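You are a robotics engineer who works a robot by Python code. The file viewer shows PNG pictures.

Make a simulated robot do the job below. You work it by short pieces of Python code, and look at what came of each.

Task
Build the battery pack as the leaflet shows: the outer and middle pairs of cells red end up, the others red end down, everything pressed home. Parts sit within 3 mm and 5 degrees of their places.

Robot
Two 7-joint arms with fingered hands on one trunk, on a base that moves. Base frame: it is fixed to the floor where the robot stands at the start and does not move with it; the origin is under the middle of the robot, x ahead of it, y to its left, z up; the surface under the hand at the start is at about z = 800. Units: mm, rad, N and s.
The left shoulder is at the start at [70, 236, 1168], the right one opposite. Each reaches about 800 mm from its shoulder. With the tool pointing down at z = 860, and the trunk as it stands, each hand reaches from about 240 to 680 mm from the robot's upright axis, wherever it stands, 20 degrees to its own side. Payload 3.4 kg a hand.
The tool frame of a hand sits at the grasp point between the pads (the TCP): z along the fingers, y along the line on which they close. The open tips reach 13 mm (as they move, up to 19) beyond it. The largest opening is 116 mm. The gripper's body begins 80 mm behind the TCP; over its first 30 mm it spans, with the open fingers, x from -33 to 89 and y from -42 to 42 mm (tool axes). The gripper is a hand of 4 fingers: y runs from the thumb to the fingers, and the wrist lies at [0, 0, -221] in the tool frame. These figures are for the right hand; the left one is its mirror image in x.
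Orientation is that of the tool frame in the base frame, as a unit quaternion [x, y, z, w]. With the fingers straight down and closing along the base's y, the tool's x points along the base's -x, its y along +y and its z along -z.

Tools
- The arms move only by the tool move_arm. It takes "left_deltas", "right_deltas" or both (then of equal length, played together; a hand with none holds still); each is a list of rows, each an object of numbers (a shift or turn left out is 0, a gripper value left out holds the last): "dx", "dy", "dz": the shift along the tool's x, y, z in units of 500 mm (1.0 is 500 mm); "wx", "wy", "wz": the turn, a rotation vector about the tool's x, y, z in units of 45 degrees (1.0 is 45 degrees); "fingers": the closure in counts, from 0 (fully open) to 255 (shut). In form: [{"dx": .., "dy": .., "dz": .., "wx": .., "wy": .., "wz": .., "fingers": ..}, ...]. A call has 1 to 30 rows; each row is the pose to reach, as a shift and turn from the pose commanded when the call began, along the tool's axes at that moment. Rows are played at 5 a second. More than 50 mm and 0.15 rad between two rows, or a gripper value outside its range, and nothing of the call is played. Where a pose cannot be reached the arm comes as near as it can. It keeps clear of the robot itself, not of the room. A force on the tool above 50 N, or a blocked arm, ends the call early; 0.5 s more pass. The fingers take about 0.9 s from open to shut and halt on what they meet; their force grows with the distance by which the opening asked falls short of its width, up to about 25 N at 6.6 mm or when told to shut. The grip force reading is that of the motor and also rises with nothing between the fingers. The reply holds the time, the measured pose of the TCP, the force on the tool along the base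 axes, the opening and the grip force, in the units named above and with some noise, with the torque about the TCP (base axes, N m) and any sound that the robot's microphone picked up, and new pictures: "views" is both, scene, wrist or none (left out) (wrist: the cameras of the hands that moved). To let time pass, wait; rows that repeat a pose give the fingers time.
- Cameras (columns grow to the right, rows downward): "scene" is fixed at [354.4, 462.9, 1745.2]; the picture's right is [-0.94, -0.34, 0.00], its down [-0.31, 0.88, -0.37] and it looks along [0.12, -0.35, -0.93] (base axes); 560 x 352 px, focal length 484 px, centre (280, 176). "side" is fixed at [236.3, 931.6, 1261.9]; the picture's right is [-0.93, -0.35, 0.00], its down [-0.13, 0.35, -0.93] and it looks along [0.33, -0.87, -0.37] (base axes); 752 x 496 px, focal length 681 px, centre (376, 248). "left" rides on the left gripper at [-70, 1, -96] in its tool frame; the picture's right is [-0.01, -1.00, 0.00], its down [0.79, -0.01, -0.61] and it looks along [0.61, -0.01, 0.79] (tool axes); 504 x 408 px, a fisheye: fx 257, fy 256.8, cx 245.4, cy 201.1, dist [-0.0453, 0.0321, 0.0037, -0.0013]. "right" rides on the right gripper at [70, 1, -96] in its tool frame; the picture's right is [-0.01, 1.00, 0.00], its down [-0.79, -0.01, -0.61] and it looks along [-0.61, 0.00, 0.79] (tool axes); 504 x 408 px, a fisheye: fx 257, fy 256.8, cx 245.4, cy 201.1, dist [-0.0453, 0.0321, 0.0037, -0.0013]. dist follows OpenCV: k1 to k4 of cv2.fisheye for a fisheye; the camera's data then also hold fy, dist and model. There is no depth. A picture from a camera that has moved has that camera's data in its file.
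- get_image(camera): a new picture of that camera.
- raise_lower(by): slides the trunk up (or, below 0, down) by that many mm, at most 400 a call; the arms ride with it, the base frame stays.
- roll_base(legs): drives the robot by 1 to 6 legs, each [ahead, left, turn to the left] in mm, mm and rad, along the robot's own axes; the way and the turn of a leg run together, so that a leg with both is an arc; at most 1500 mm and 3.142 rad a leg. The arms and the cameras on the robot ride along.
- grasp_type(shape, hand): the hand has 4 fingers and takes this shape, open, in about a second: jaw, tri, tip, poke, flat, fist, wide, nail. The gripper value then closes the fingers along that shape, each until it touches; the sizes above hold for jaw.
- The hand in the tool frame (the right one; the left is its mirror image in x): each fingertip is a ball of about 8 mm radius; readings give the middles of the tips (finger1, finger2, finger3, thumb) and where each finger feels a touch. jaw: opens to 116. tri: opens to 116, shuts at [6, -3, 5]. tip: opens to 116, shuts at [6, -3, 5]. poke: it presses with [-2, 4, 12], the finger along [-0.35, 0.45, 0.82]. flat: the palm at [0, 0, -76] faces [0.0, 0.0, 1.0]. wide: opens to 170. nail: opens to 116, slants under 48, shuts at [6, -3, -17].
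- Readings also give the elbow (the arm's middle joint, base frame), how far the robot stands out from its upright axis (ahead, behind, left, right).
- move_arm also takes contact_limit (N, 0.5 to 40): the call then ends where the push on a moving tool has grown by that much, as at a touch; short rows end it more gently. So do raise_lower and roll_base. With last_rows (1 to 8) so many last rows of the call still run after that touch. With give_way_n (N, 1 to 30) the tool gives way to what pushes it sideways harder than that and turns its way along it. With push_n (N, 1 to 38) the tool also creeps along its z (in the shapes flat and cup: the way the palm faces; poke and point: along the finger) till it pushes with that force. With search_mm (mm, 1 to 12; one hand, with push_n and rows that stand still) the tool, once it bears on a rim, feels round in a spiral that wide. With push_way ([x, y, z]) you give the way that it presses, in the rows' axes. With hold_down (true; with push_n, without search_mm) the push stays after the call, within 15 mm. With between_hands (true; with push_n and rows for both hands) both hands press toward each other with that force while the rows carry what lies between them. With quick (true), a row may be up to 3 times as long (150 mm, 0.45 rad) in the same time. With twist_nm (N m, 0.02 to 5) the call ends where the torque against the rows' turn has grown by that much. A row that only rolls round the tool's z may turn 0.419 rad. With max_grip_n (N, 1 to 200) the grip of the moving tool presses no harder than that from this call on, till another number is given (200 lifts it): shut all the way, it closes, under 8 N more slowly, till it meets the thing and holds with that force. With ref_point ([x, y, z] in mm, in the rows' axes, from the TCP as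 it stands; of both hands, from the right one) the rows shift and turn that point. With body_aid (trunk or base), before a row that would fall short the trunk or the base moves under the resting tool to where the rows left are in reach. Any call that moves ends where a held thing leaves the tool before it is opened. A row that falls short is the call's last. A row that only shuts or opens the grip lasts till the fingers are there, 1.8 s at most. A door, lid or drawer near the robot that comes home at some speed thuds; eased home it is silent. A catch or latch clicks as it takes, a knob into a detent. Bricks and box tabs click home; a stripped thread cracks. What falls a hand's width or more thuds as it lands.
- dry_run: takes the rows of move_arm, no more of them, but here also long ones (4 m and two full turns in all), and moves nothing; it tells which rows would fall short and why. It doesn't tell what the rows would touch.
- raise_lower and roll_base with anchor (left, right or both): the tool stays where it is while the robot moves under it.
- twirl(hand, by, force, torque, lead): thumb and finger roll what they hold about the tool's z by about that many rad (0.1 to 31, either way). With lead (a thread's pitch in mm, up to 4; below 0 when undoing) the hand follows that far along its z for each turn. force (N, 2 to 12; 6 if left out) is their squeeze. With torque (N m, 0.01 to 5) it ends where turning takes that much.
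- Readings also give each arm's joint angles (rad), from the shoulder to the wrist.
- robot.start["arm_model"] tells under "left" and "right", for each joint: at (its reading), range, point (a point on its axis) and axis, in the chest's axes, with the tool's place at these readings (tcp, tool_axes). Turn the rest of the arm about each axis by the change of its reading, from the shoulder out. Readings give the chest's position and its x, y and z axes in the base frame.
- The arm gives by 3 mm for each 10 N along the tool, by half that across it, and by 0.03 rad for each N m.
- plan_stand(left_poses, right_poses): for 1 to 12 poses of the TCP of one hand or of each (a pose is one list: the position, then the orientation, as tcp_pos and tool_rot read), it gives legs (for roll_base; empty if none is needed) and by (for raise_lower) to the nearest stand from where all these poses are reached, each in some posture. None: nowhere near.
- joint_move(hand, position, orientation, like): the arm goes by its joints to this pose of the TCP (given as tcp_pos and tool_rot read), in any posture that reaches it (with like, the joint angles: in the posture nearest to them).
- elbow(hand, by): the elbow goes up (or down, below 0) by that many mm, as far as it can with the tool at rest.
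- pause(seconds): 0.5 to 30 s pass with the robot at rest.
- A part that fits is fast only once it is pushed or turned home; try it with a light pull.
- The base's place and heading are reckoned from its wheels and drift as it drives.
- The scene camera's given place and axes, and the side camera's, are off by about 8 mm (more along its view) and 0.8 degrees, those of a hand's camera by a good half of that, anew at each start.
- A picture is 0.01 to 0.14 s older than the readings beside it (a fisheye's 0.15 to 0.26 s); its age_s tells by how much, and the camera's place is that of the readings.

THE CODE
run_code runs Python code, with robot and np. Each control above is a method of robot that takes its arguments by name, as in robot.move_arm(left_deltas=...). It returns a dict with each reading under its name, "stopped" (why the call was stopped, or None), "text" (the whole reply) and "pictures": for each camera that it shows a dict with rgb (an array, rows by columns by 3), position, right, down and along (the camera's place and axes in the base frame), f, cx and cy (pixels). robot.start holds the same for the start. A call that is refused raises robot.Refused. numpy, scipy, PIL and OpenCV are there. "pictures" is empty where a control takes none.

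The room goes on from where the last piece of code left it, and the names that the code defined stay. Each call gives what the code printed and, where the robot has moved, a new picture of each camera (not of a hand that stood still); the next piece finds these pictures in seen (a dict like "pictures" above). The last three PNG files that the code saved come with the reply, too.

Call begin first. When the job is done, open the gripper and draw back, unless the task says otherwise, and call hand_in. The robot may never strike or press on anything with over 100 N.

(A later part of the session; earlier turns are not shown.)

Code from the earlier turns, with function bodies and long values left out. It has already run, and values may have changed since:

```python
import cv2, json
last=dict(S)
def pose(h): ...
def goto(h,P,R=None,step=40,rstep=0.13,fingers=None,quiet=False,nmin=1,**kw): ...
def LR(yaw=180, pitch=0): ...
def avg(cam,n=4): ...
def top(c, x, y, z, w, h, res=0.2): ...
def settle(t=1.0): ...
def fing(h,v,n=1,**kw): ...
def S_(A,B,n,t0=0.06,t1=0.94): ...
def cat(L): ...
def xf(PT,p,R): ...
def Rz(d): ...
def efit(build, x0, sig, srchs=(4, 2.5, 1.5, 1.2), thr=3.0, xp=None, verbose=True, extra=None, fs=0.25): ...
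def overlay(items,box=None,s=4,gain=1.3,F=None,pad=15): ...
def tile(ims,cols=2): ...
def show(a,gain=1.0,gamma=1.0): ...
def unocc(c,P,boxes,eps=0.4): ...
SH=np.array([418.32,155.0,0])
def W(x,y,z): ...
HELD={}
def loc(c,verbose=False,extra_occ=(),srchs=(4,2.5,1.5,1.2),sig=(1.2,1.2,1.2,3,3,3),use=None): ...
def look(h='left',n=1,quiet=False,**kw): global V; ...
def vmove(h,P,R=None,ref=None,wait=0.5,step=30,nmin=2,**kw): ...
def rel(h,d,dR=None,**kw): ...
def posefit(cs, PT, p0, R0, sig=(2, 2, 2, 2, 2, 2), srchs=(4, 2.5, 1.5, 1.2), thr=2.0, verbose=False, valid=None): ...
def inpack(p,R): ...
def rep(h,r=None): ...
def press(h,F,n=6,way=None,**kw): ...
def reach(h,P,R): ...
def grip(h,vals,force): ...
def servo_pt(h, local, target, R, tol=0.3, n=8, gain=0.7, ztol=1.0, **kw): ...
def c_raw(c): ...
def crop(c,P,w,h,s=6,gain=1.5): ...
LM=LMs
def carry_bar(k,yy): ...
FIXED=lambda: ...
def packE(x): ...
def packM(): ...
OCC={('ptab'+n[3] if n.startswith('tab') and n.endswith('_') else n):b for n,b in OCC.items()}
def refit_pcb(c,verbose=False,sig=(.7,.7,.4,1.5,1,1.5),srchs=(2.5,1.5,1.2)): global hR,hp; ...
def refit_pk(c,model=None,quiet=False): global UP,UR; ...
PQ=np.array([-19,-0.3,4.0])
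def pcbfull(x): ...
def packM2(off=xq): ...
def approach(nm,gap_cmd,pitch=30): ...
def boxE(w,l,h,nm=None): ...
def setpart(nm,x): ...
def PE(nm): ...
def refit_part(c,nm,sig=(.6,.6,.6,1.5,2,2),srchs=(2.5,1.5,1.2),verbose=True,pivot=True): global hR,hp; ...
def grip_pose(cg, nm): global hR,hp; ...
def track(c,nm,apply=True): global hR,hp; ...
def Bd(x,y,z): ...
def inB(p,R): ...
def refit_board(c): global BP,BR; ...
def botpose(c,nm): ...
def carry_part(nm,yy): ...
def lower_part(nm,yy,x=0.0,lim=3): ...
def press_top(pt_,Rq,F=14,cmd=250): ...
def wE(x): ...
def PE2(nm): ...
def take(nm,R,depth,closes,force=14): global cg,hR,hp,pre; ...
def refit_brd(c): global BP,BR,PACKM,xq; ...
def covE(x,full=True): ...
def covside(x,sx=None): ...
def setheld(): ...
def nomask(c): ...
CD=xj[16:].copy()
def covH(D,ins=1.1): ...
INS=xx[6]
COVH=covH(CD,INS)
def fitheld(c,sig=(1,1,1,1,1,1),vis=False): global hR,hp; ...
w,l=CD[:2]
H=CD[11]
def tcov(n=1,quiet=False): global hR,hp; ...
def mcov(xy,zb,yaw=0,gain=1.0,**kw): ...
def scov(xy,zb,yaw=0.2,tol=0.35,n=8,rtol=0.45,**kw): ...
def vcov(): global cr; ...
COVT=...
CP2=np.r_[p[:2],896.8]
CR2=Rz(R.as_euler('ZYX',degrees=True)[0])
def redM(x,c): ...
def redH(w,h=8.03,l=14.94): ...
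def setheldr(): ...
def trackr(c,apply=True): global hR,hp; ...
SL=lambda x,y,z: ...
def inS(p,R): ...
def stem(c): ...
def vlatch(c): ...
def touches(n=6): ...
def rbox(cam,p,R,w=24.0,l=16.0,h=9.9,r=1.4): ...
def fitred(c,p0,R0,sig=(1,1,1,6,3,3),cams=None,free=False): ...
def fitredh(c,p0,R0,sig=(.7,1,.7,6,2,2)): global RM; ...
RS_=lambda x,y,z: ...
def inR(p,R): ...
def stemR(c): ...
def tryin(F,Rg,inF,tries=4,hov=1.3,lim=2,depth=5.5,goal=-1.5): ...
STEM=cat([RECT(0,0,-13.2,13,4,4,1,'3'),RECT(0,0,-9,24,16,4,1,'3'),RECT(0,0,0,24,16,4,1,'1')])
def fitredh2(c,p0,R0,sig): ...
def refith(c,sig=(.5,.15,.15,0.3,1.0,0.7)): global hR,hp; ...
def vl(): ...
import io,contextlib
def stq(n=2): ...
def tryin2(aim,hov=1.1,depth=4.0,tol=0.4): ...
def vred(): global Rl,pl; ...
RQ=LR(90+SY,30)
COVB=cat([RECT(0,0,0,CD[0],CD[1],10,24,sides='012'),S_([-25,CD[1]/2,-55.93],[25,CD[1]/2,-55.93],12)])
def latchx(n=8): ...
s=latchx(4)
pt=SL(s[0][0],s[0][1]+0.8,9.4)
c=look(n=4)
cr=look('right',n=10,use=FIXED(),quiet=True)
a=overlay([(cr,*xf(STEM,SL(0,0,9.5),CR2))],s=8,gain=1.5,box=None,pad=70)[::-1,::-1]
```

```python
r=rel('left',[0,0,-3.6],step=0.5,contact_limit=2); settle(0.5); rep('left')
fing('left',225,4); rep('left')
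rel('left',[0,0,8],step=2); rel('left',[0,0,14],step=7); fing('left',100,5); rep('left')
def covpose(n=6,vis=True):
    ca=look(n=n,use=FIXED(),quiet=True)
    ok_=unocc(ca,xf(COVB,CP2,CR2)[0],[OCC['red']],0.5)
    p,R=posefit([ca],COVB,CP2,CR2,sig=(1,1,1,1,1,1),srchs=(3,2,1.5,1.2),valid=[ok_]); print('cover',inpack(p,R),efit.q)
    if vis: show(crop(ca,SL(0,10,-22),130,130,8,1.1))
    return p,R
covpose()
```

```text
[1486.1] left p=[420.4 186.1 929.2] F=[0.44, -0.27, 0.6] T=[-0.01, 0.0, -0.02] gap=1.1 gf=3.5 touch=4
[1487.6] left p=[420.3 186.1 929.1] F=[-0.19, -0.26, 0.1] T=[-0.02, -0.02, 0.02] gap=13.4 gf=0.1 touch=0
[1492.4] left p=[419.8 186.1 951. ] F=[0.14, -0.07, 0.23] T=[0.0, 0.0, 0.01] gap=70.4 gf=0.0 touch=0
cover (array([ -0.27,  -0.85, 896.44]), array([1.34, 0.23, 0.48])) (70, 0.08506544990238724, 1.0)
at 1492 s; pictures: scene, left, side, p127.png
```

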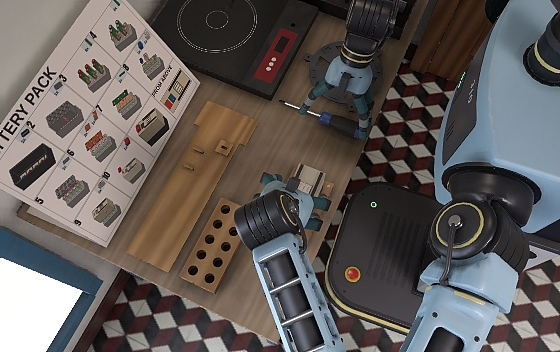

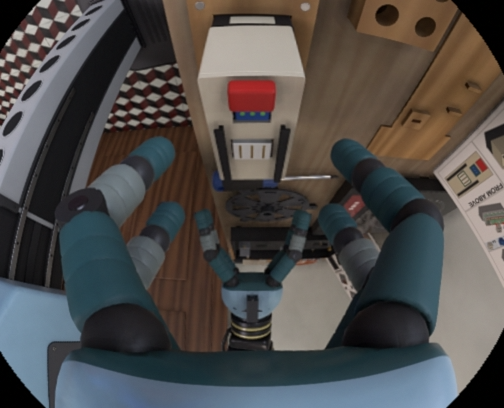

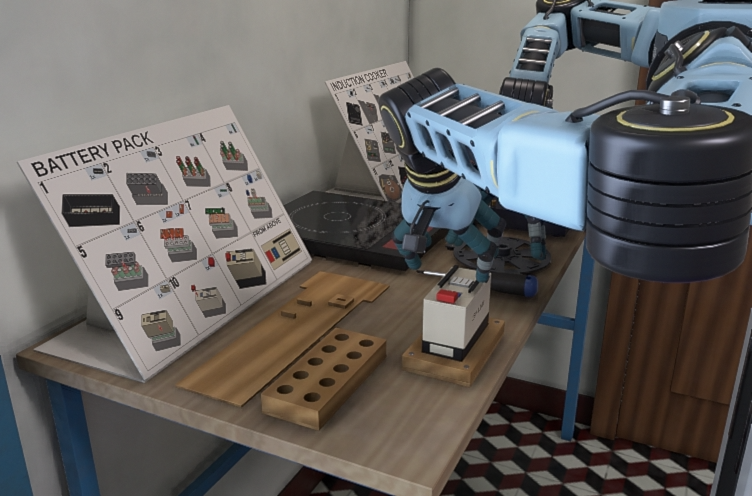

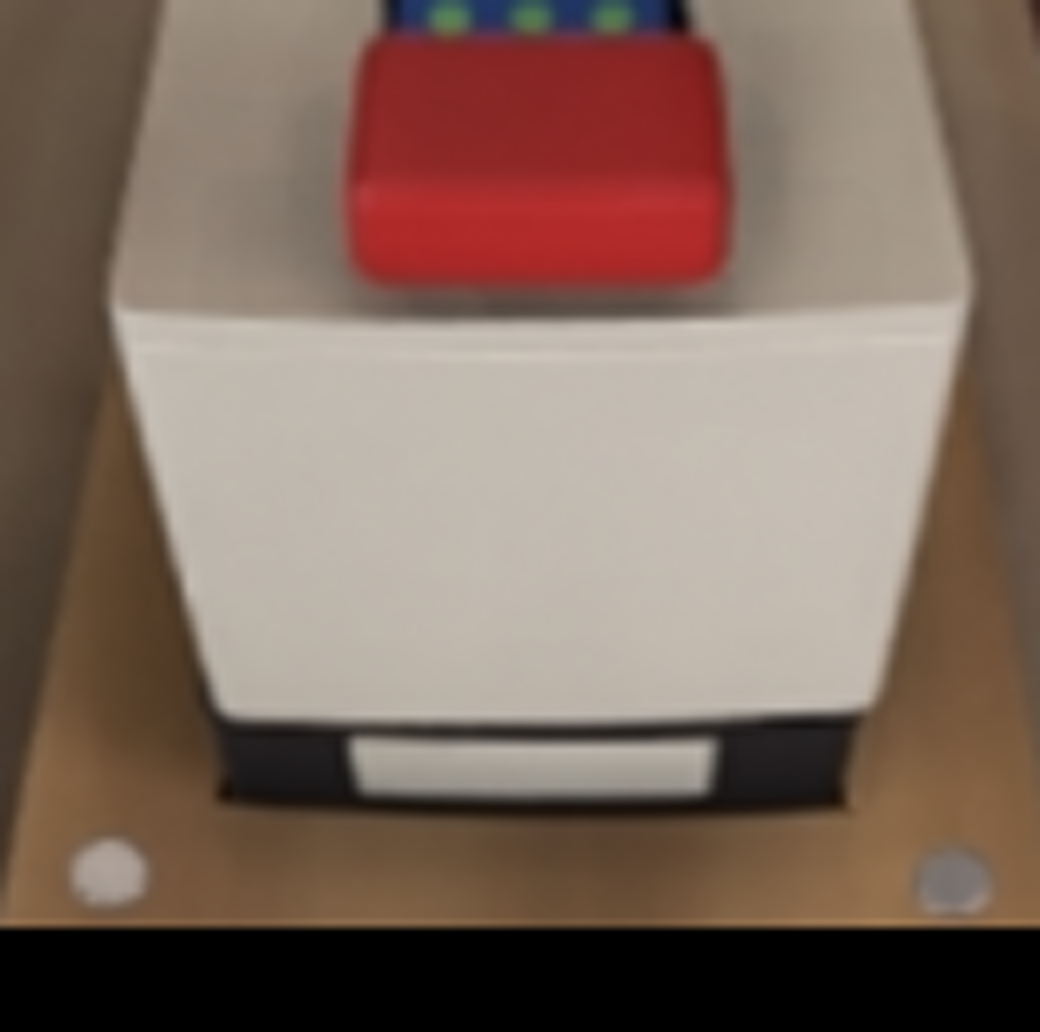

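```python
pc,Rc=covpose(4,False); Rc=Rz(Rc.as_euler('ZYX',degrees=True)[0]); pc[2]=896.8
LM.pop('cov',None)
yawc=Rc.as_euler('ZYX',degrees=True)[0]
RG=LR(yawc+90,12); GP=pc+Rc.apply([0,2,-16])
U_=lambda:look(quiet=True,use=FIXED())
U_(); vmove('left',GP+[0,0,62],RG,step=10); U_()
vmove('left',GP+[0,0,38],RG,step=6,contact_limit=3); U_(); print(V['p']-GP)
vmove('left',GP+[0,0,12],RG,step=4,contact_limit=3); U_(); print(V['p']-GP)
vmove('left',GP,RG,step=3,contact_limit=3); U_(); print(V['p']-GP)
for i in range(4):
    e=GP-V['p']
    if np.hypot(*e[:2])<0.6: break
    rel('left',e*[0.6,0.6,0],contact_limit=3); U_(); print(V['p']-GP)
c0=V
grip('left',[116,122,126,130,134,140,150,160,160],14); settle(0.5)
hR=c0['Rt'].inv()*Rc; hp=c0['Rt'].inv().apply(pc-c0['p']); setheld()
COVH_old=COVH
COVH=cat([S_([w/2,-l/2,0],[w/2,-l/2+25,0],4),S_([-w/2,-l/2,0],[-w/2,-l/2+25,0],4),S_([w/2,-15,0],[w/2,l/2,0],24),S_([-w/2,-15,0],[-w/2,l/2,0],24),
          S_([-15,-l/2,0],[15,-l/2,0],8),S_([-27,l/2,0],[27,l/2,0],12),S_([-13,CD[2]+CD[4]/2,0],[13,CD[2]+CD[4]/2,0],8),S_([-25,l/2,-H],[25,l/2,-H],12)]+
          [S_([s*(w/2-INS),l/2,-5],[s*(w/2-INS),l/2,-H],12) for s in(1,-1)])
print(w,l,H); tcov(3); vcov()
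```

```text
cover (array([ -0.28,  -0.86, 896.42]), array([1.33, 0.24, 0.49])) (70, 0.07950316833852018, 1.0)
[ 0.41 -0.38 38.98]
[-0.35 -0.49  9.98]
[-0.33  0.84  0.67]
[ 0.14 -0.07  1.26]
[1503.7] left p=[417.9 156.3 881. ] F=[-0.22, -0.03, 0.11] T=[-0.01, -0.05, 0.0] gap=50.3 gf=14.3 touch=4
54.905841012930665 111.82724228624734 55.93339608545261
  cover bottom [ -0.15  -0.36 840.06] ypr [1.2  0.06 0.2 ] | top [ -0.09  -0.56 896.96] hp [  4.93  -0.11 -14.28] q 119 0.18 0.82 / 0.09 0.98 F [ 0.   0.  -0.2]
  cover bottom [ -0.12  -0.37 840.08] ypr [1.21 0.06 0.19] | top [ -0.05  -0.55 896.98] hp [  4.93  -0.11 -14.28] q 118 0.17 0.81 / 0.09 0.97 F [ 0.   0.  -0.2]
at 1504 s; pictures: scene, left, side, p128.png, p129.png, p130.png
```

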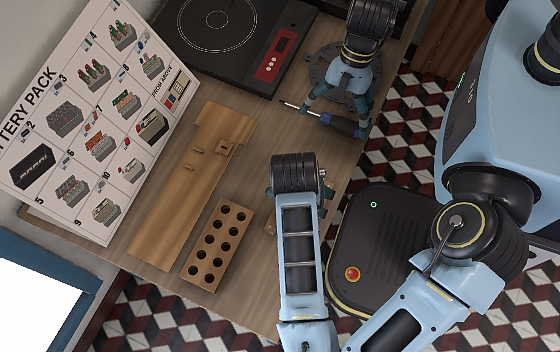

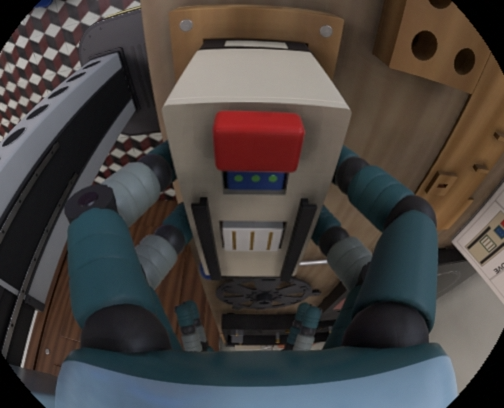

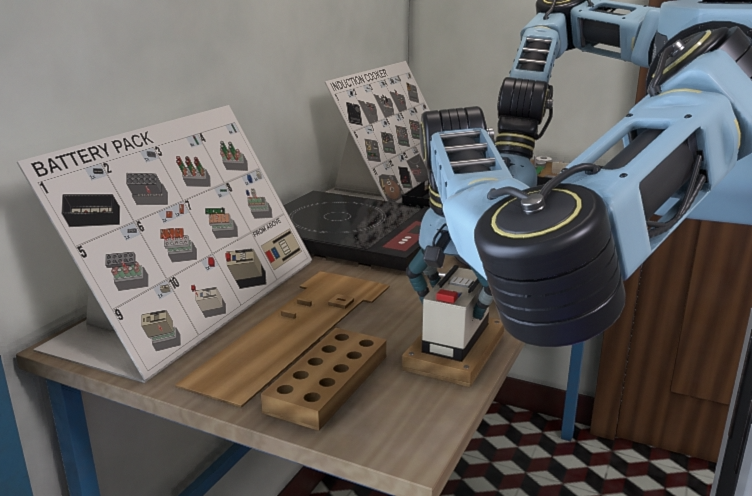

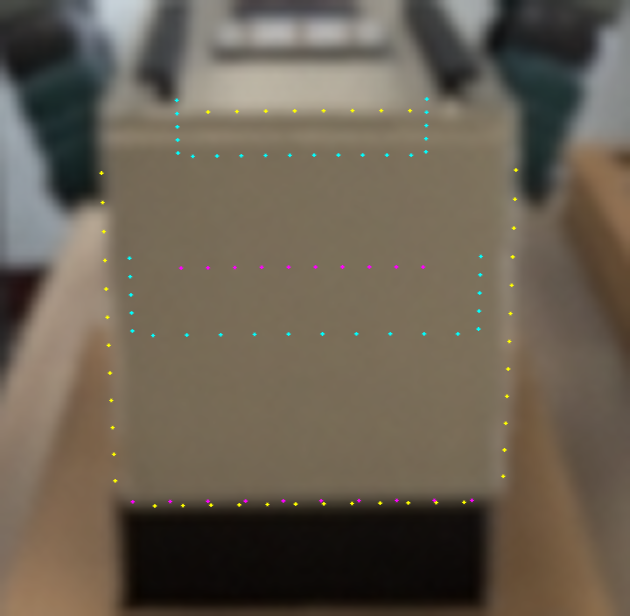

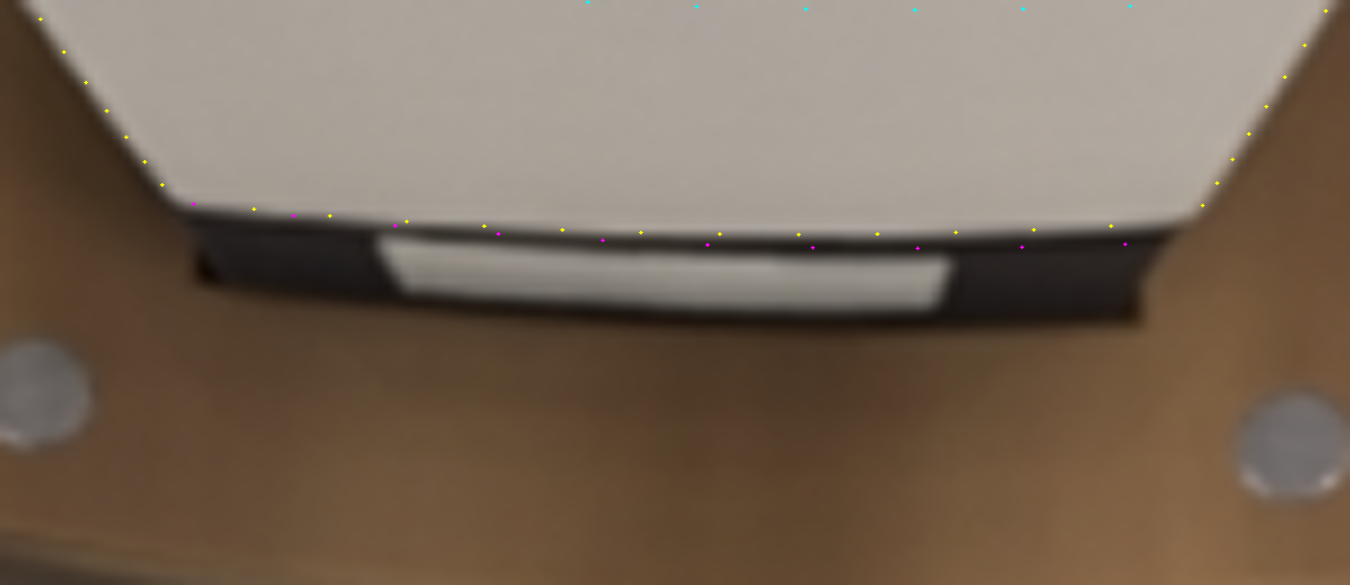

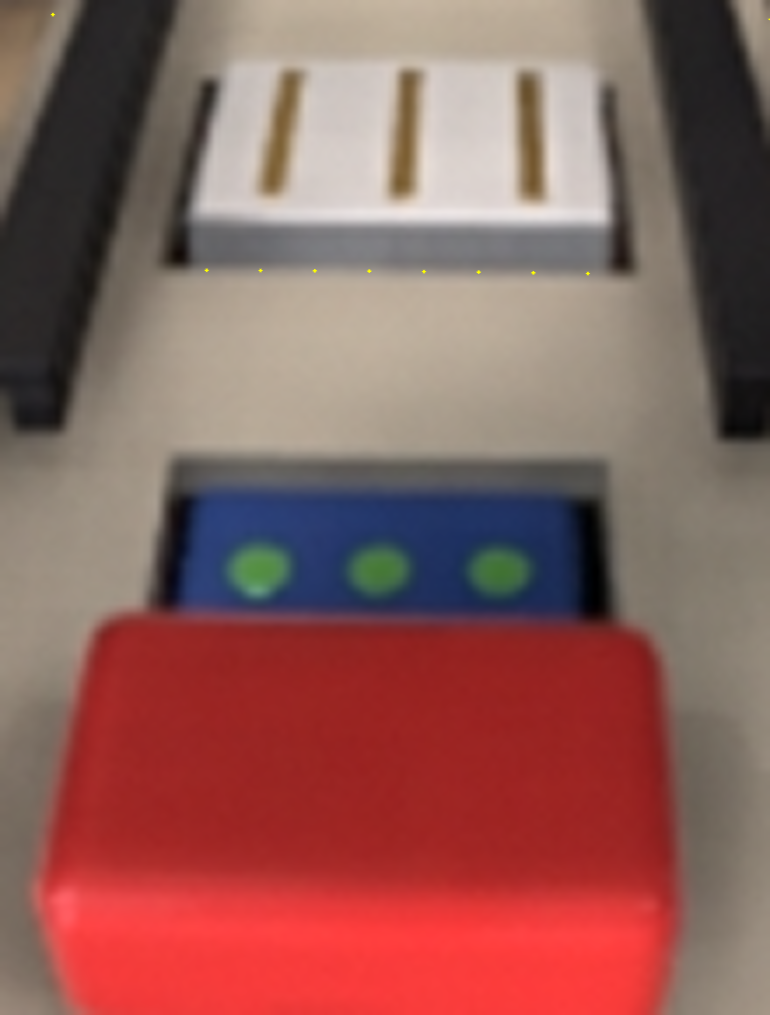

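```python
rel('left',[0,0,2.0],step=0.7,contact_limit=3); rep('left'); tcov()
scov((0.0,-0.15),842.0,yaw=0.0,tol=0.45,n=5,rtol=0.35,contact_limit=3)
r=rel('left',[0,0,-3.2],step=0.6,contact_limit=3); tcov()
press('left',9,8,way=[0,0,-1]); tcov(3)
```

```text
[1505.8] left p=[418.1 155.9 882.9] F=[-0.22, 0.16, -0.15] T=[0.0, -0.02, -0.01] gap=50.4 gf=13.4 touch=4
  cover bottom [ -0.04  -0.33 841.47] ypr [ 1.26 -0.03  0.41] | top [ -0.06  -0.74 898.37] hp [  4.96  -0.1  -14.28] q 121 0.17 0.84 / 0.09 0.99 F [-0.7 -0.2  0.9]
  cover bottom [ -0.44   0.29 842.  ] ypr [0.34 0.04 0.32] | top [ -0.4   -0.03 898.9 ] hp [  4.96  -0.09 -14.29] q 116 0.18 0.84 / 0.09 0.97 F [ 0.6 -0.1 -0.5]
  cover bottom [  0.05  -0.63 842.23] ypr [0.35 0.08 0.32] | top [  0.13  -0.95 899.13] hp [  4.96  -0.1  -14.27] q 115 0.16 0.84 / 0.09 0.97 F [-1.6  0.3 -1.2]
  cover bottom [  0.04  -0.64 842.24] ypr [0.35 0.06 0.32] | top [  0.11  -0.96 899.14] hp [  4.95  -0.09 -14.28] q 117 0.17 0.85 / 0.09 0.95 F [-0.7  0.3 -0.9]
  cover bottom [ -0.31   0.22 841.49] ypr [0.36 0.08 0.28] | top [ -0.23  -0.06 898.39] hp [  4.97  -0.09 -14.27] q 117 0.18 0.79 / 0.08 0.98 F [ 0.7 -0.2 -1.4]
  cover bottom [ -0.32  -0.09 841.77] ypr [-0.19 -0.07 -0.18] | top [ -0.39   0.09 898.67] hp [  4.96  -0.09 -14.27] q 112 0.15 0.82 / 0.09 0.99 F [-0.1  0.7 -0.5]
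  cover bottom [  0.33   0.22 839.88] ypr [-0.22  0.07  0.2 ] | top [  0.4    0.02 896.77] hp [  5.09  -0.16 -14.37] q 115 0.15 0.82 / 0.10 0.97 F [-0.6  0.7  0.8]
   SOUND at 1515.7
   >> heard: snap
[1515.7] left p=[418.9 156.7 880.8] F=[-0.9, 0.05, 7.93] T=[0.06, 0.07, 0.06] gap=50.4 gf=13.8 touch=4
   >> heard: snap
  cover bottom [  0.03  -0.05 839.94] ypr [-0.21  0.15  0.22] | top [  0.18  -0.27 896.83] hp [  5.17  -0.15 -14.7 ] q 110 0.17 0.85 / 0.09 0.97 F [-2.3  0.8  7.3]
at 1516 s; pictures: scene, side
```

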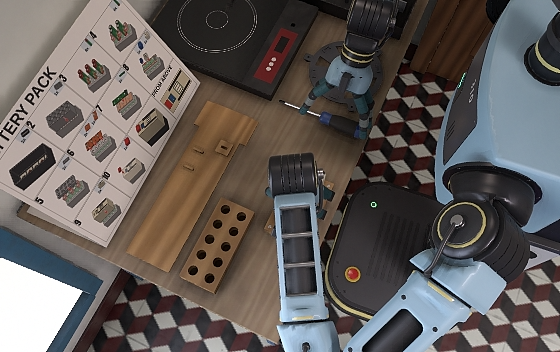

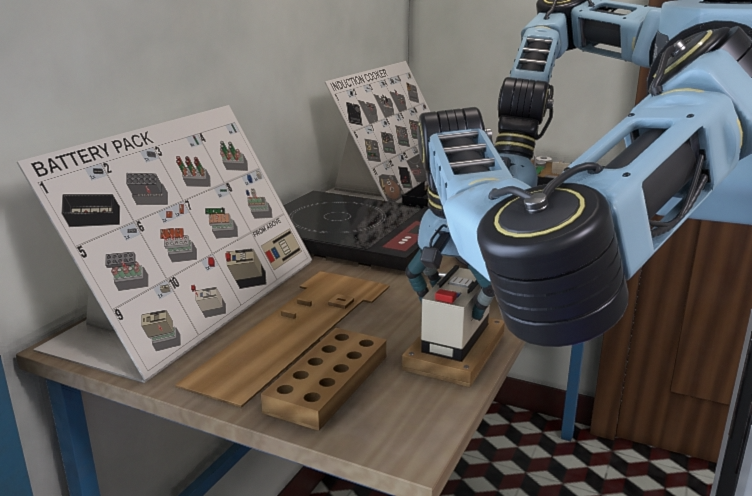

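```python
press('left',1,8,way=[0,0,-1]); tcov()
r=rel('left',[0,0,3.0],step=0.35,contact_limit=4.0); settle(1.0); rep('left'); tcov(3)
```

```text
[1517.7] left p=[419.2 156.8 881.2] F=[-1.56, -0.25, 2.42] T=[0.04, 0.02, 0.06] gap=50.7 gf=13.5 touch=4
  cover bottom [  0.35   0.07 840.02] ypr [-0.28  0.16  0.22] | top [  0.52  -0.15 896.92] hp [  5.12  -0.16 -14.39] q 114 0.16 0.82 / 0.10 0.96 F [-1.1  0.4  0.3]
[1519.4] left p=[419.1 156.8 881.4] F=[0.8, -1.1, -1.7] T=[0.03, 0.03, -0.01] gap=50.7 gf=14.3 touch=4
   >> stopped in row 6 (left hand): the force on the tool changed by as much as was asked; the commanded pose now lies on the row's line, as far along as the tool got
[1521.0] left p=[419.1 156.8 881.3] F=[-0.28, -0.18, -2.07] T=[0.06, 0.05, -0.01] gap=50.7 gf=14.3 touch=4
  cover bottom [  0.35   0.06 840.05] ypr [-0.27  0.12  0.23] | top [  0.47  -0.17 896.95] hp [  5.05  -0.23 -14.27] q 113 0.18 0.86 / 0.10 0.98 F [-1.1 -0.2 -2.6]
at 1521 s; pictures: scene, side
```

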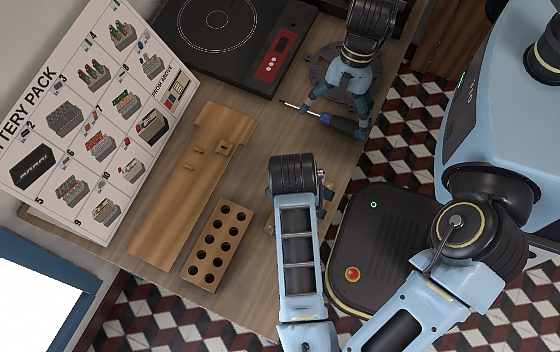

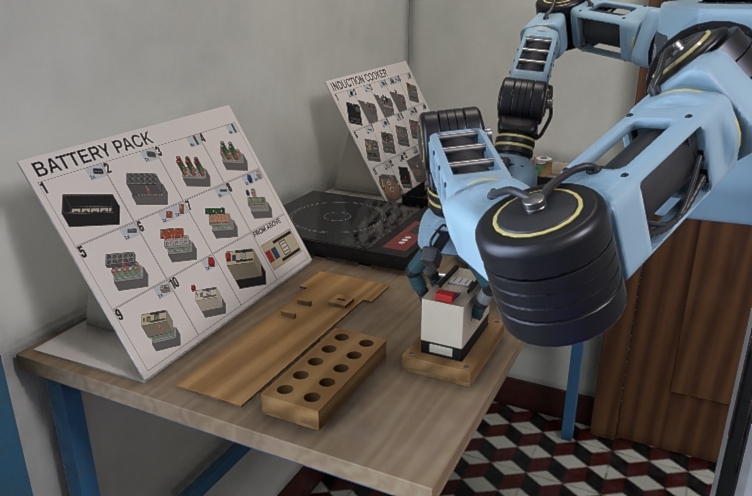

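```python
fing('left',100,6); rep('left'); HELD.pop('left',None)
rel('left',[0,0,32],step=5,contact_limit=4); rel('left',[0,0,30],step=10); rep('left')
pc,Rc=covpose(6,False)
CP2=np.r_[pc[:2],896.8]; CR2=Rz(Rc.as_euler('ZYX',degrees=True)[0]); LM['cov']=xf(COVT,CP2,CR2)
latchx(6); c=V
show(top(c,SH[0],SH[1],897,170,110,0.15),1.1)
show(crop(c,W(0,20,870),150,190,6,1.1))
sd=avg('side',8); show(np.hstack([crop(sd,W(0,0,865),130,130,6,1.2)[::-1,::-1],np.clip(cv2.resize(np.asarray(sd['rgb'],np.float32)[220:350,185:315],None,fx=6,fy=6,interpolation=cv2.INTER_CUBIC)*1.2,0,255)]))
```

```text
[1523.2] left p=[419.1 156.7 881.6] F=[-0.1, 0.0, -0.32] T=[0.01, 0.02, 0.01] gap=69.2 gf=0.1 touch=0
[1527.4] left p=[419.  158.1 943.6] F=[0.03, -0.32, 0.4] T=[0.06, 0.05, 0.02] gap=69.2 gf=0.1 touch=0
cover (array([  0.39,  -0.3 , 896.53]), array([-0.3 ,  0.23,  0.12])) (70, 0.08178980574375772, 0.9857142857142858)
 latch in cover (array([-0.07, -0.2 ,  9.41]), array([0.22, 0.  , 0.  ]))  cover in shell (array([  0.36,  -0.25, 896.75]), array([-0.29,  0.01,  0.03]))
at 1527 s; pictures: scene, left, side, p131.png, p132.png, p133.png
```

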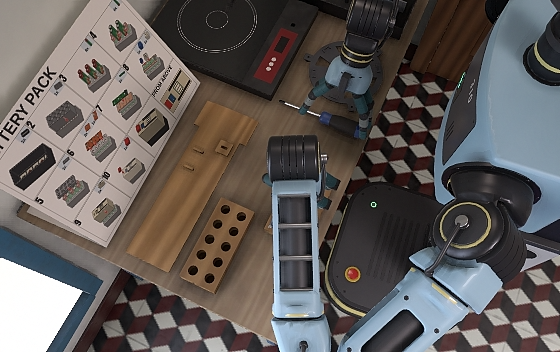

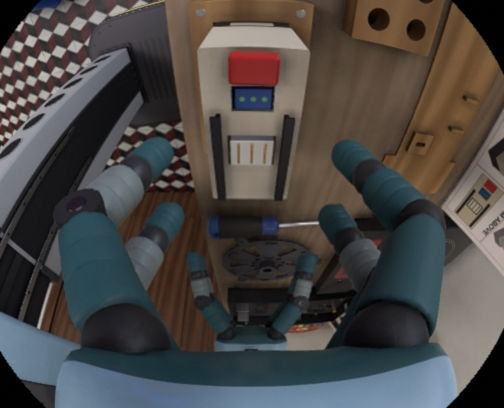

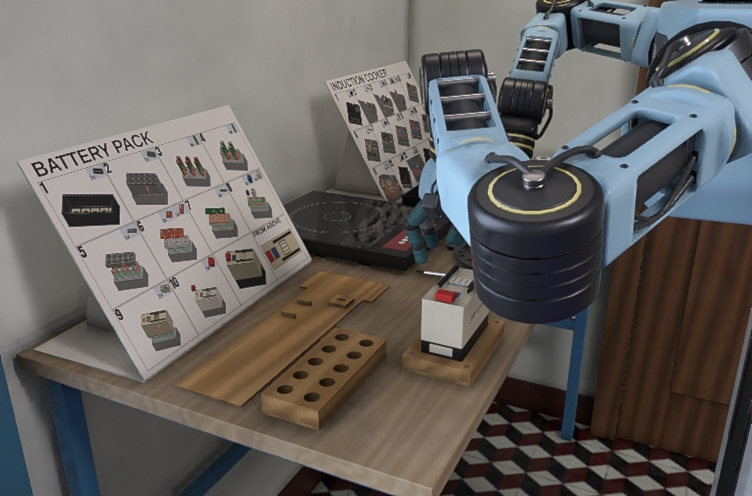

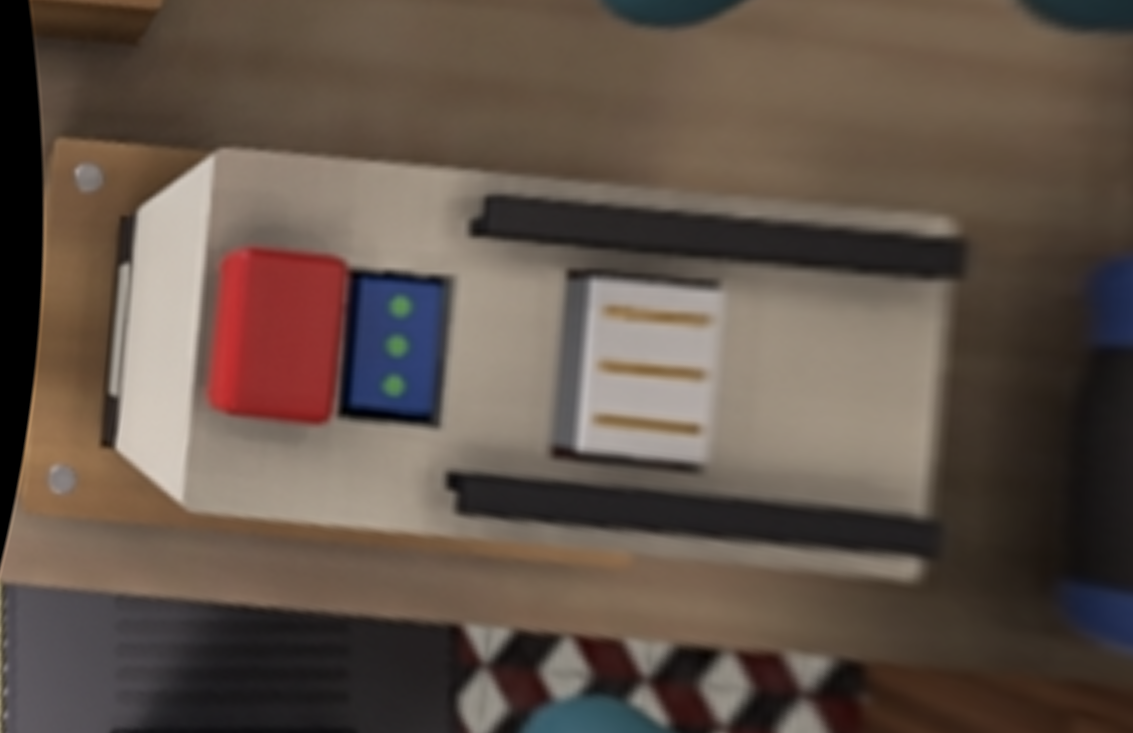

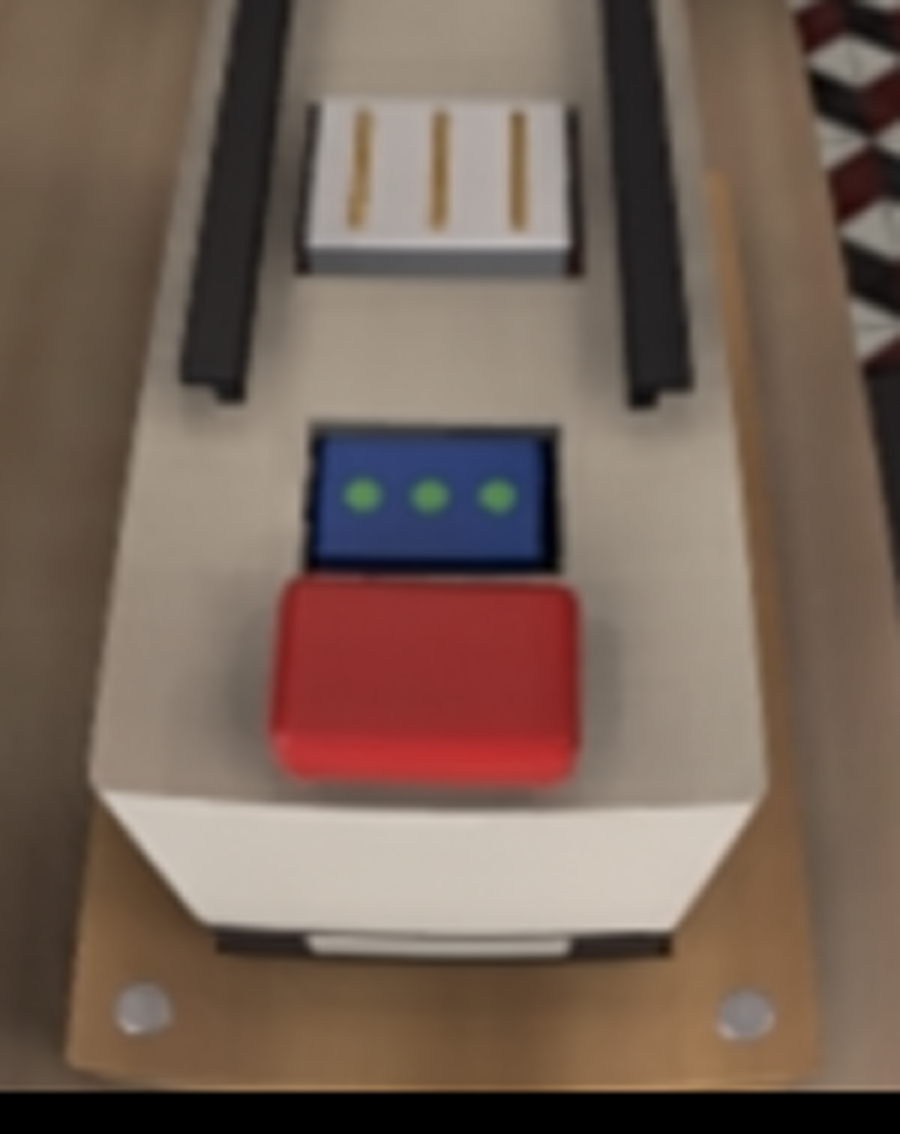

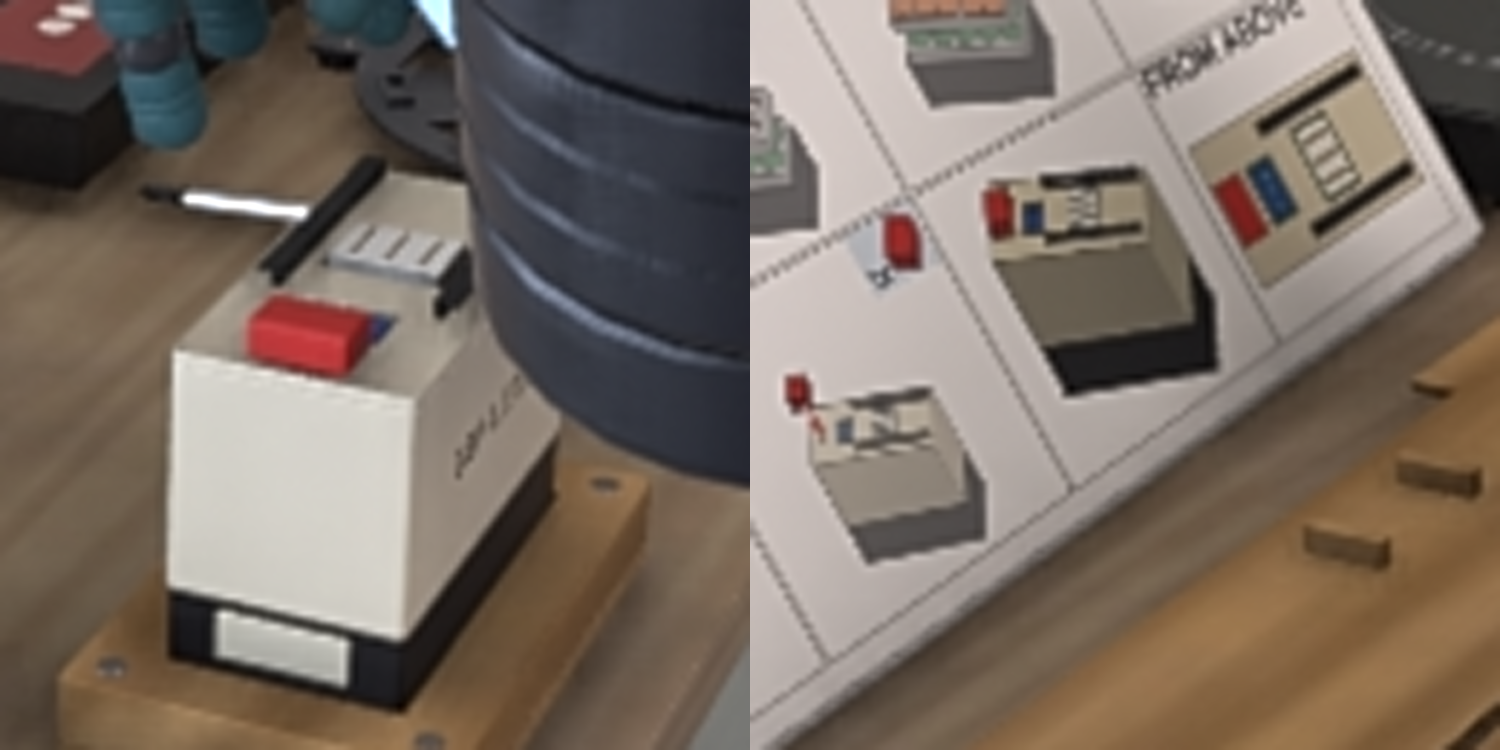

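```python
p,R=pose('left'); goto('left',[p[0],p[1]+5,1020],R,step=20,fingers=0)
p,R=pose('right'); print(reach('right',[p[0],p[1]-40,1010],R)); goto('right',[p[0],p[1]-10,1000],R,step=20)
p,R=pose('left'); t=[p[0]+20,p[1]+150,1060]; print(reach('left',t,LR(120,5)))
if reach('left',t,LR(120,5))=='ok': goto('left',t,LR(120,5),step=25,rstep=0.1)
settle(2.0); rep('left'); rep('right')
```

```text
[1528.8] left p=[ 417.   161.8 1019.9] F=[-0.6, 0.7, -0.8] T=[0.01, 0.01, -0.03] gap=116.3 gf=0.1 touch=0
ok
[1530.6] right p=[407.6 -38.4 998.4] F=[0.0, -0.3, -0.3] T=[-0.05, -0.01, -0.04] gap=115.9 gf=0.1 touch=0
ok
[1532.6] left p=[ 438.3  310.6 1058.8] F=[-0.3, 0.2, -0.3] T=[0.07, 0.03, -0.02] gap=116.3 gf=0.0 touch=0
[1534.6] left p=[ 438.1  310.5 1058.8] F=[-0.2, 0.07, -0.29] T=[0.0, 0.01, 0.0] gap=116.3 gf=0.1 touch=0
[1534.6] right p=[407.5 -38.2 998.1] F=[0.08, -0.18, 0.0] T=[-0.01, -0.01, 0.02] gap=115.9 gf=0.1 touch=0
at 1535 s; pictures: scene, right, left, side
```

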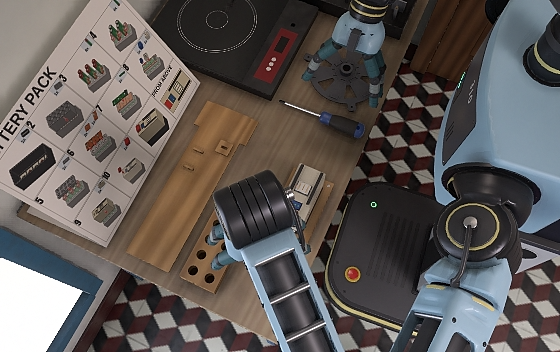

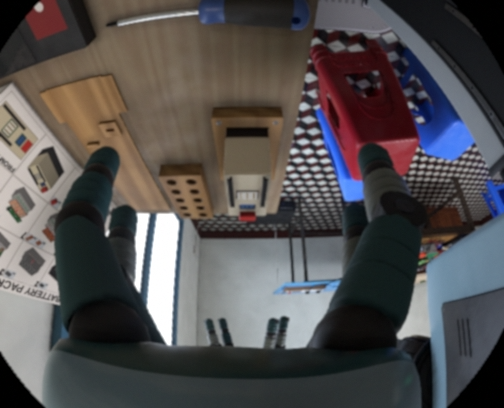

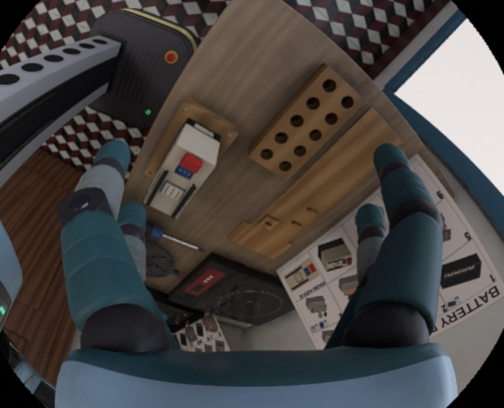

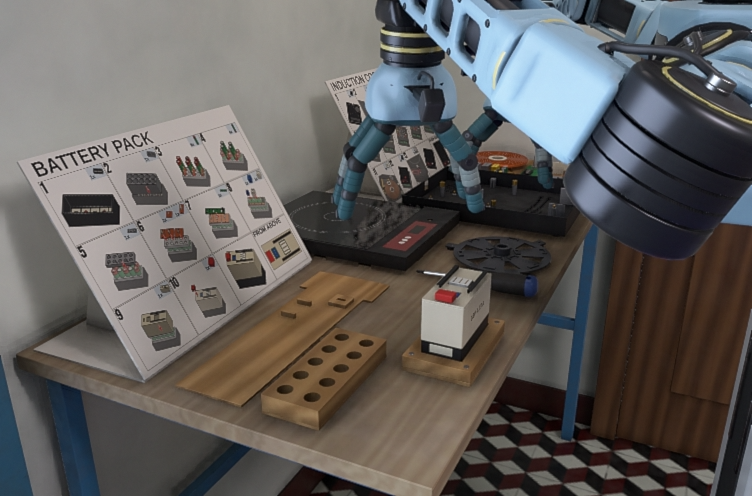

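Request:
hand_in()

```text
Handed in.
```

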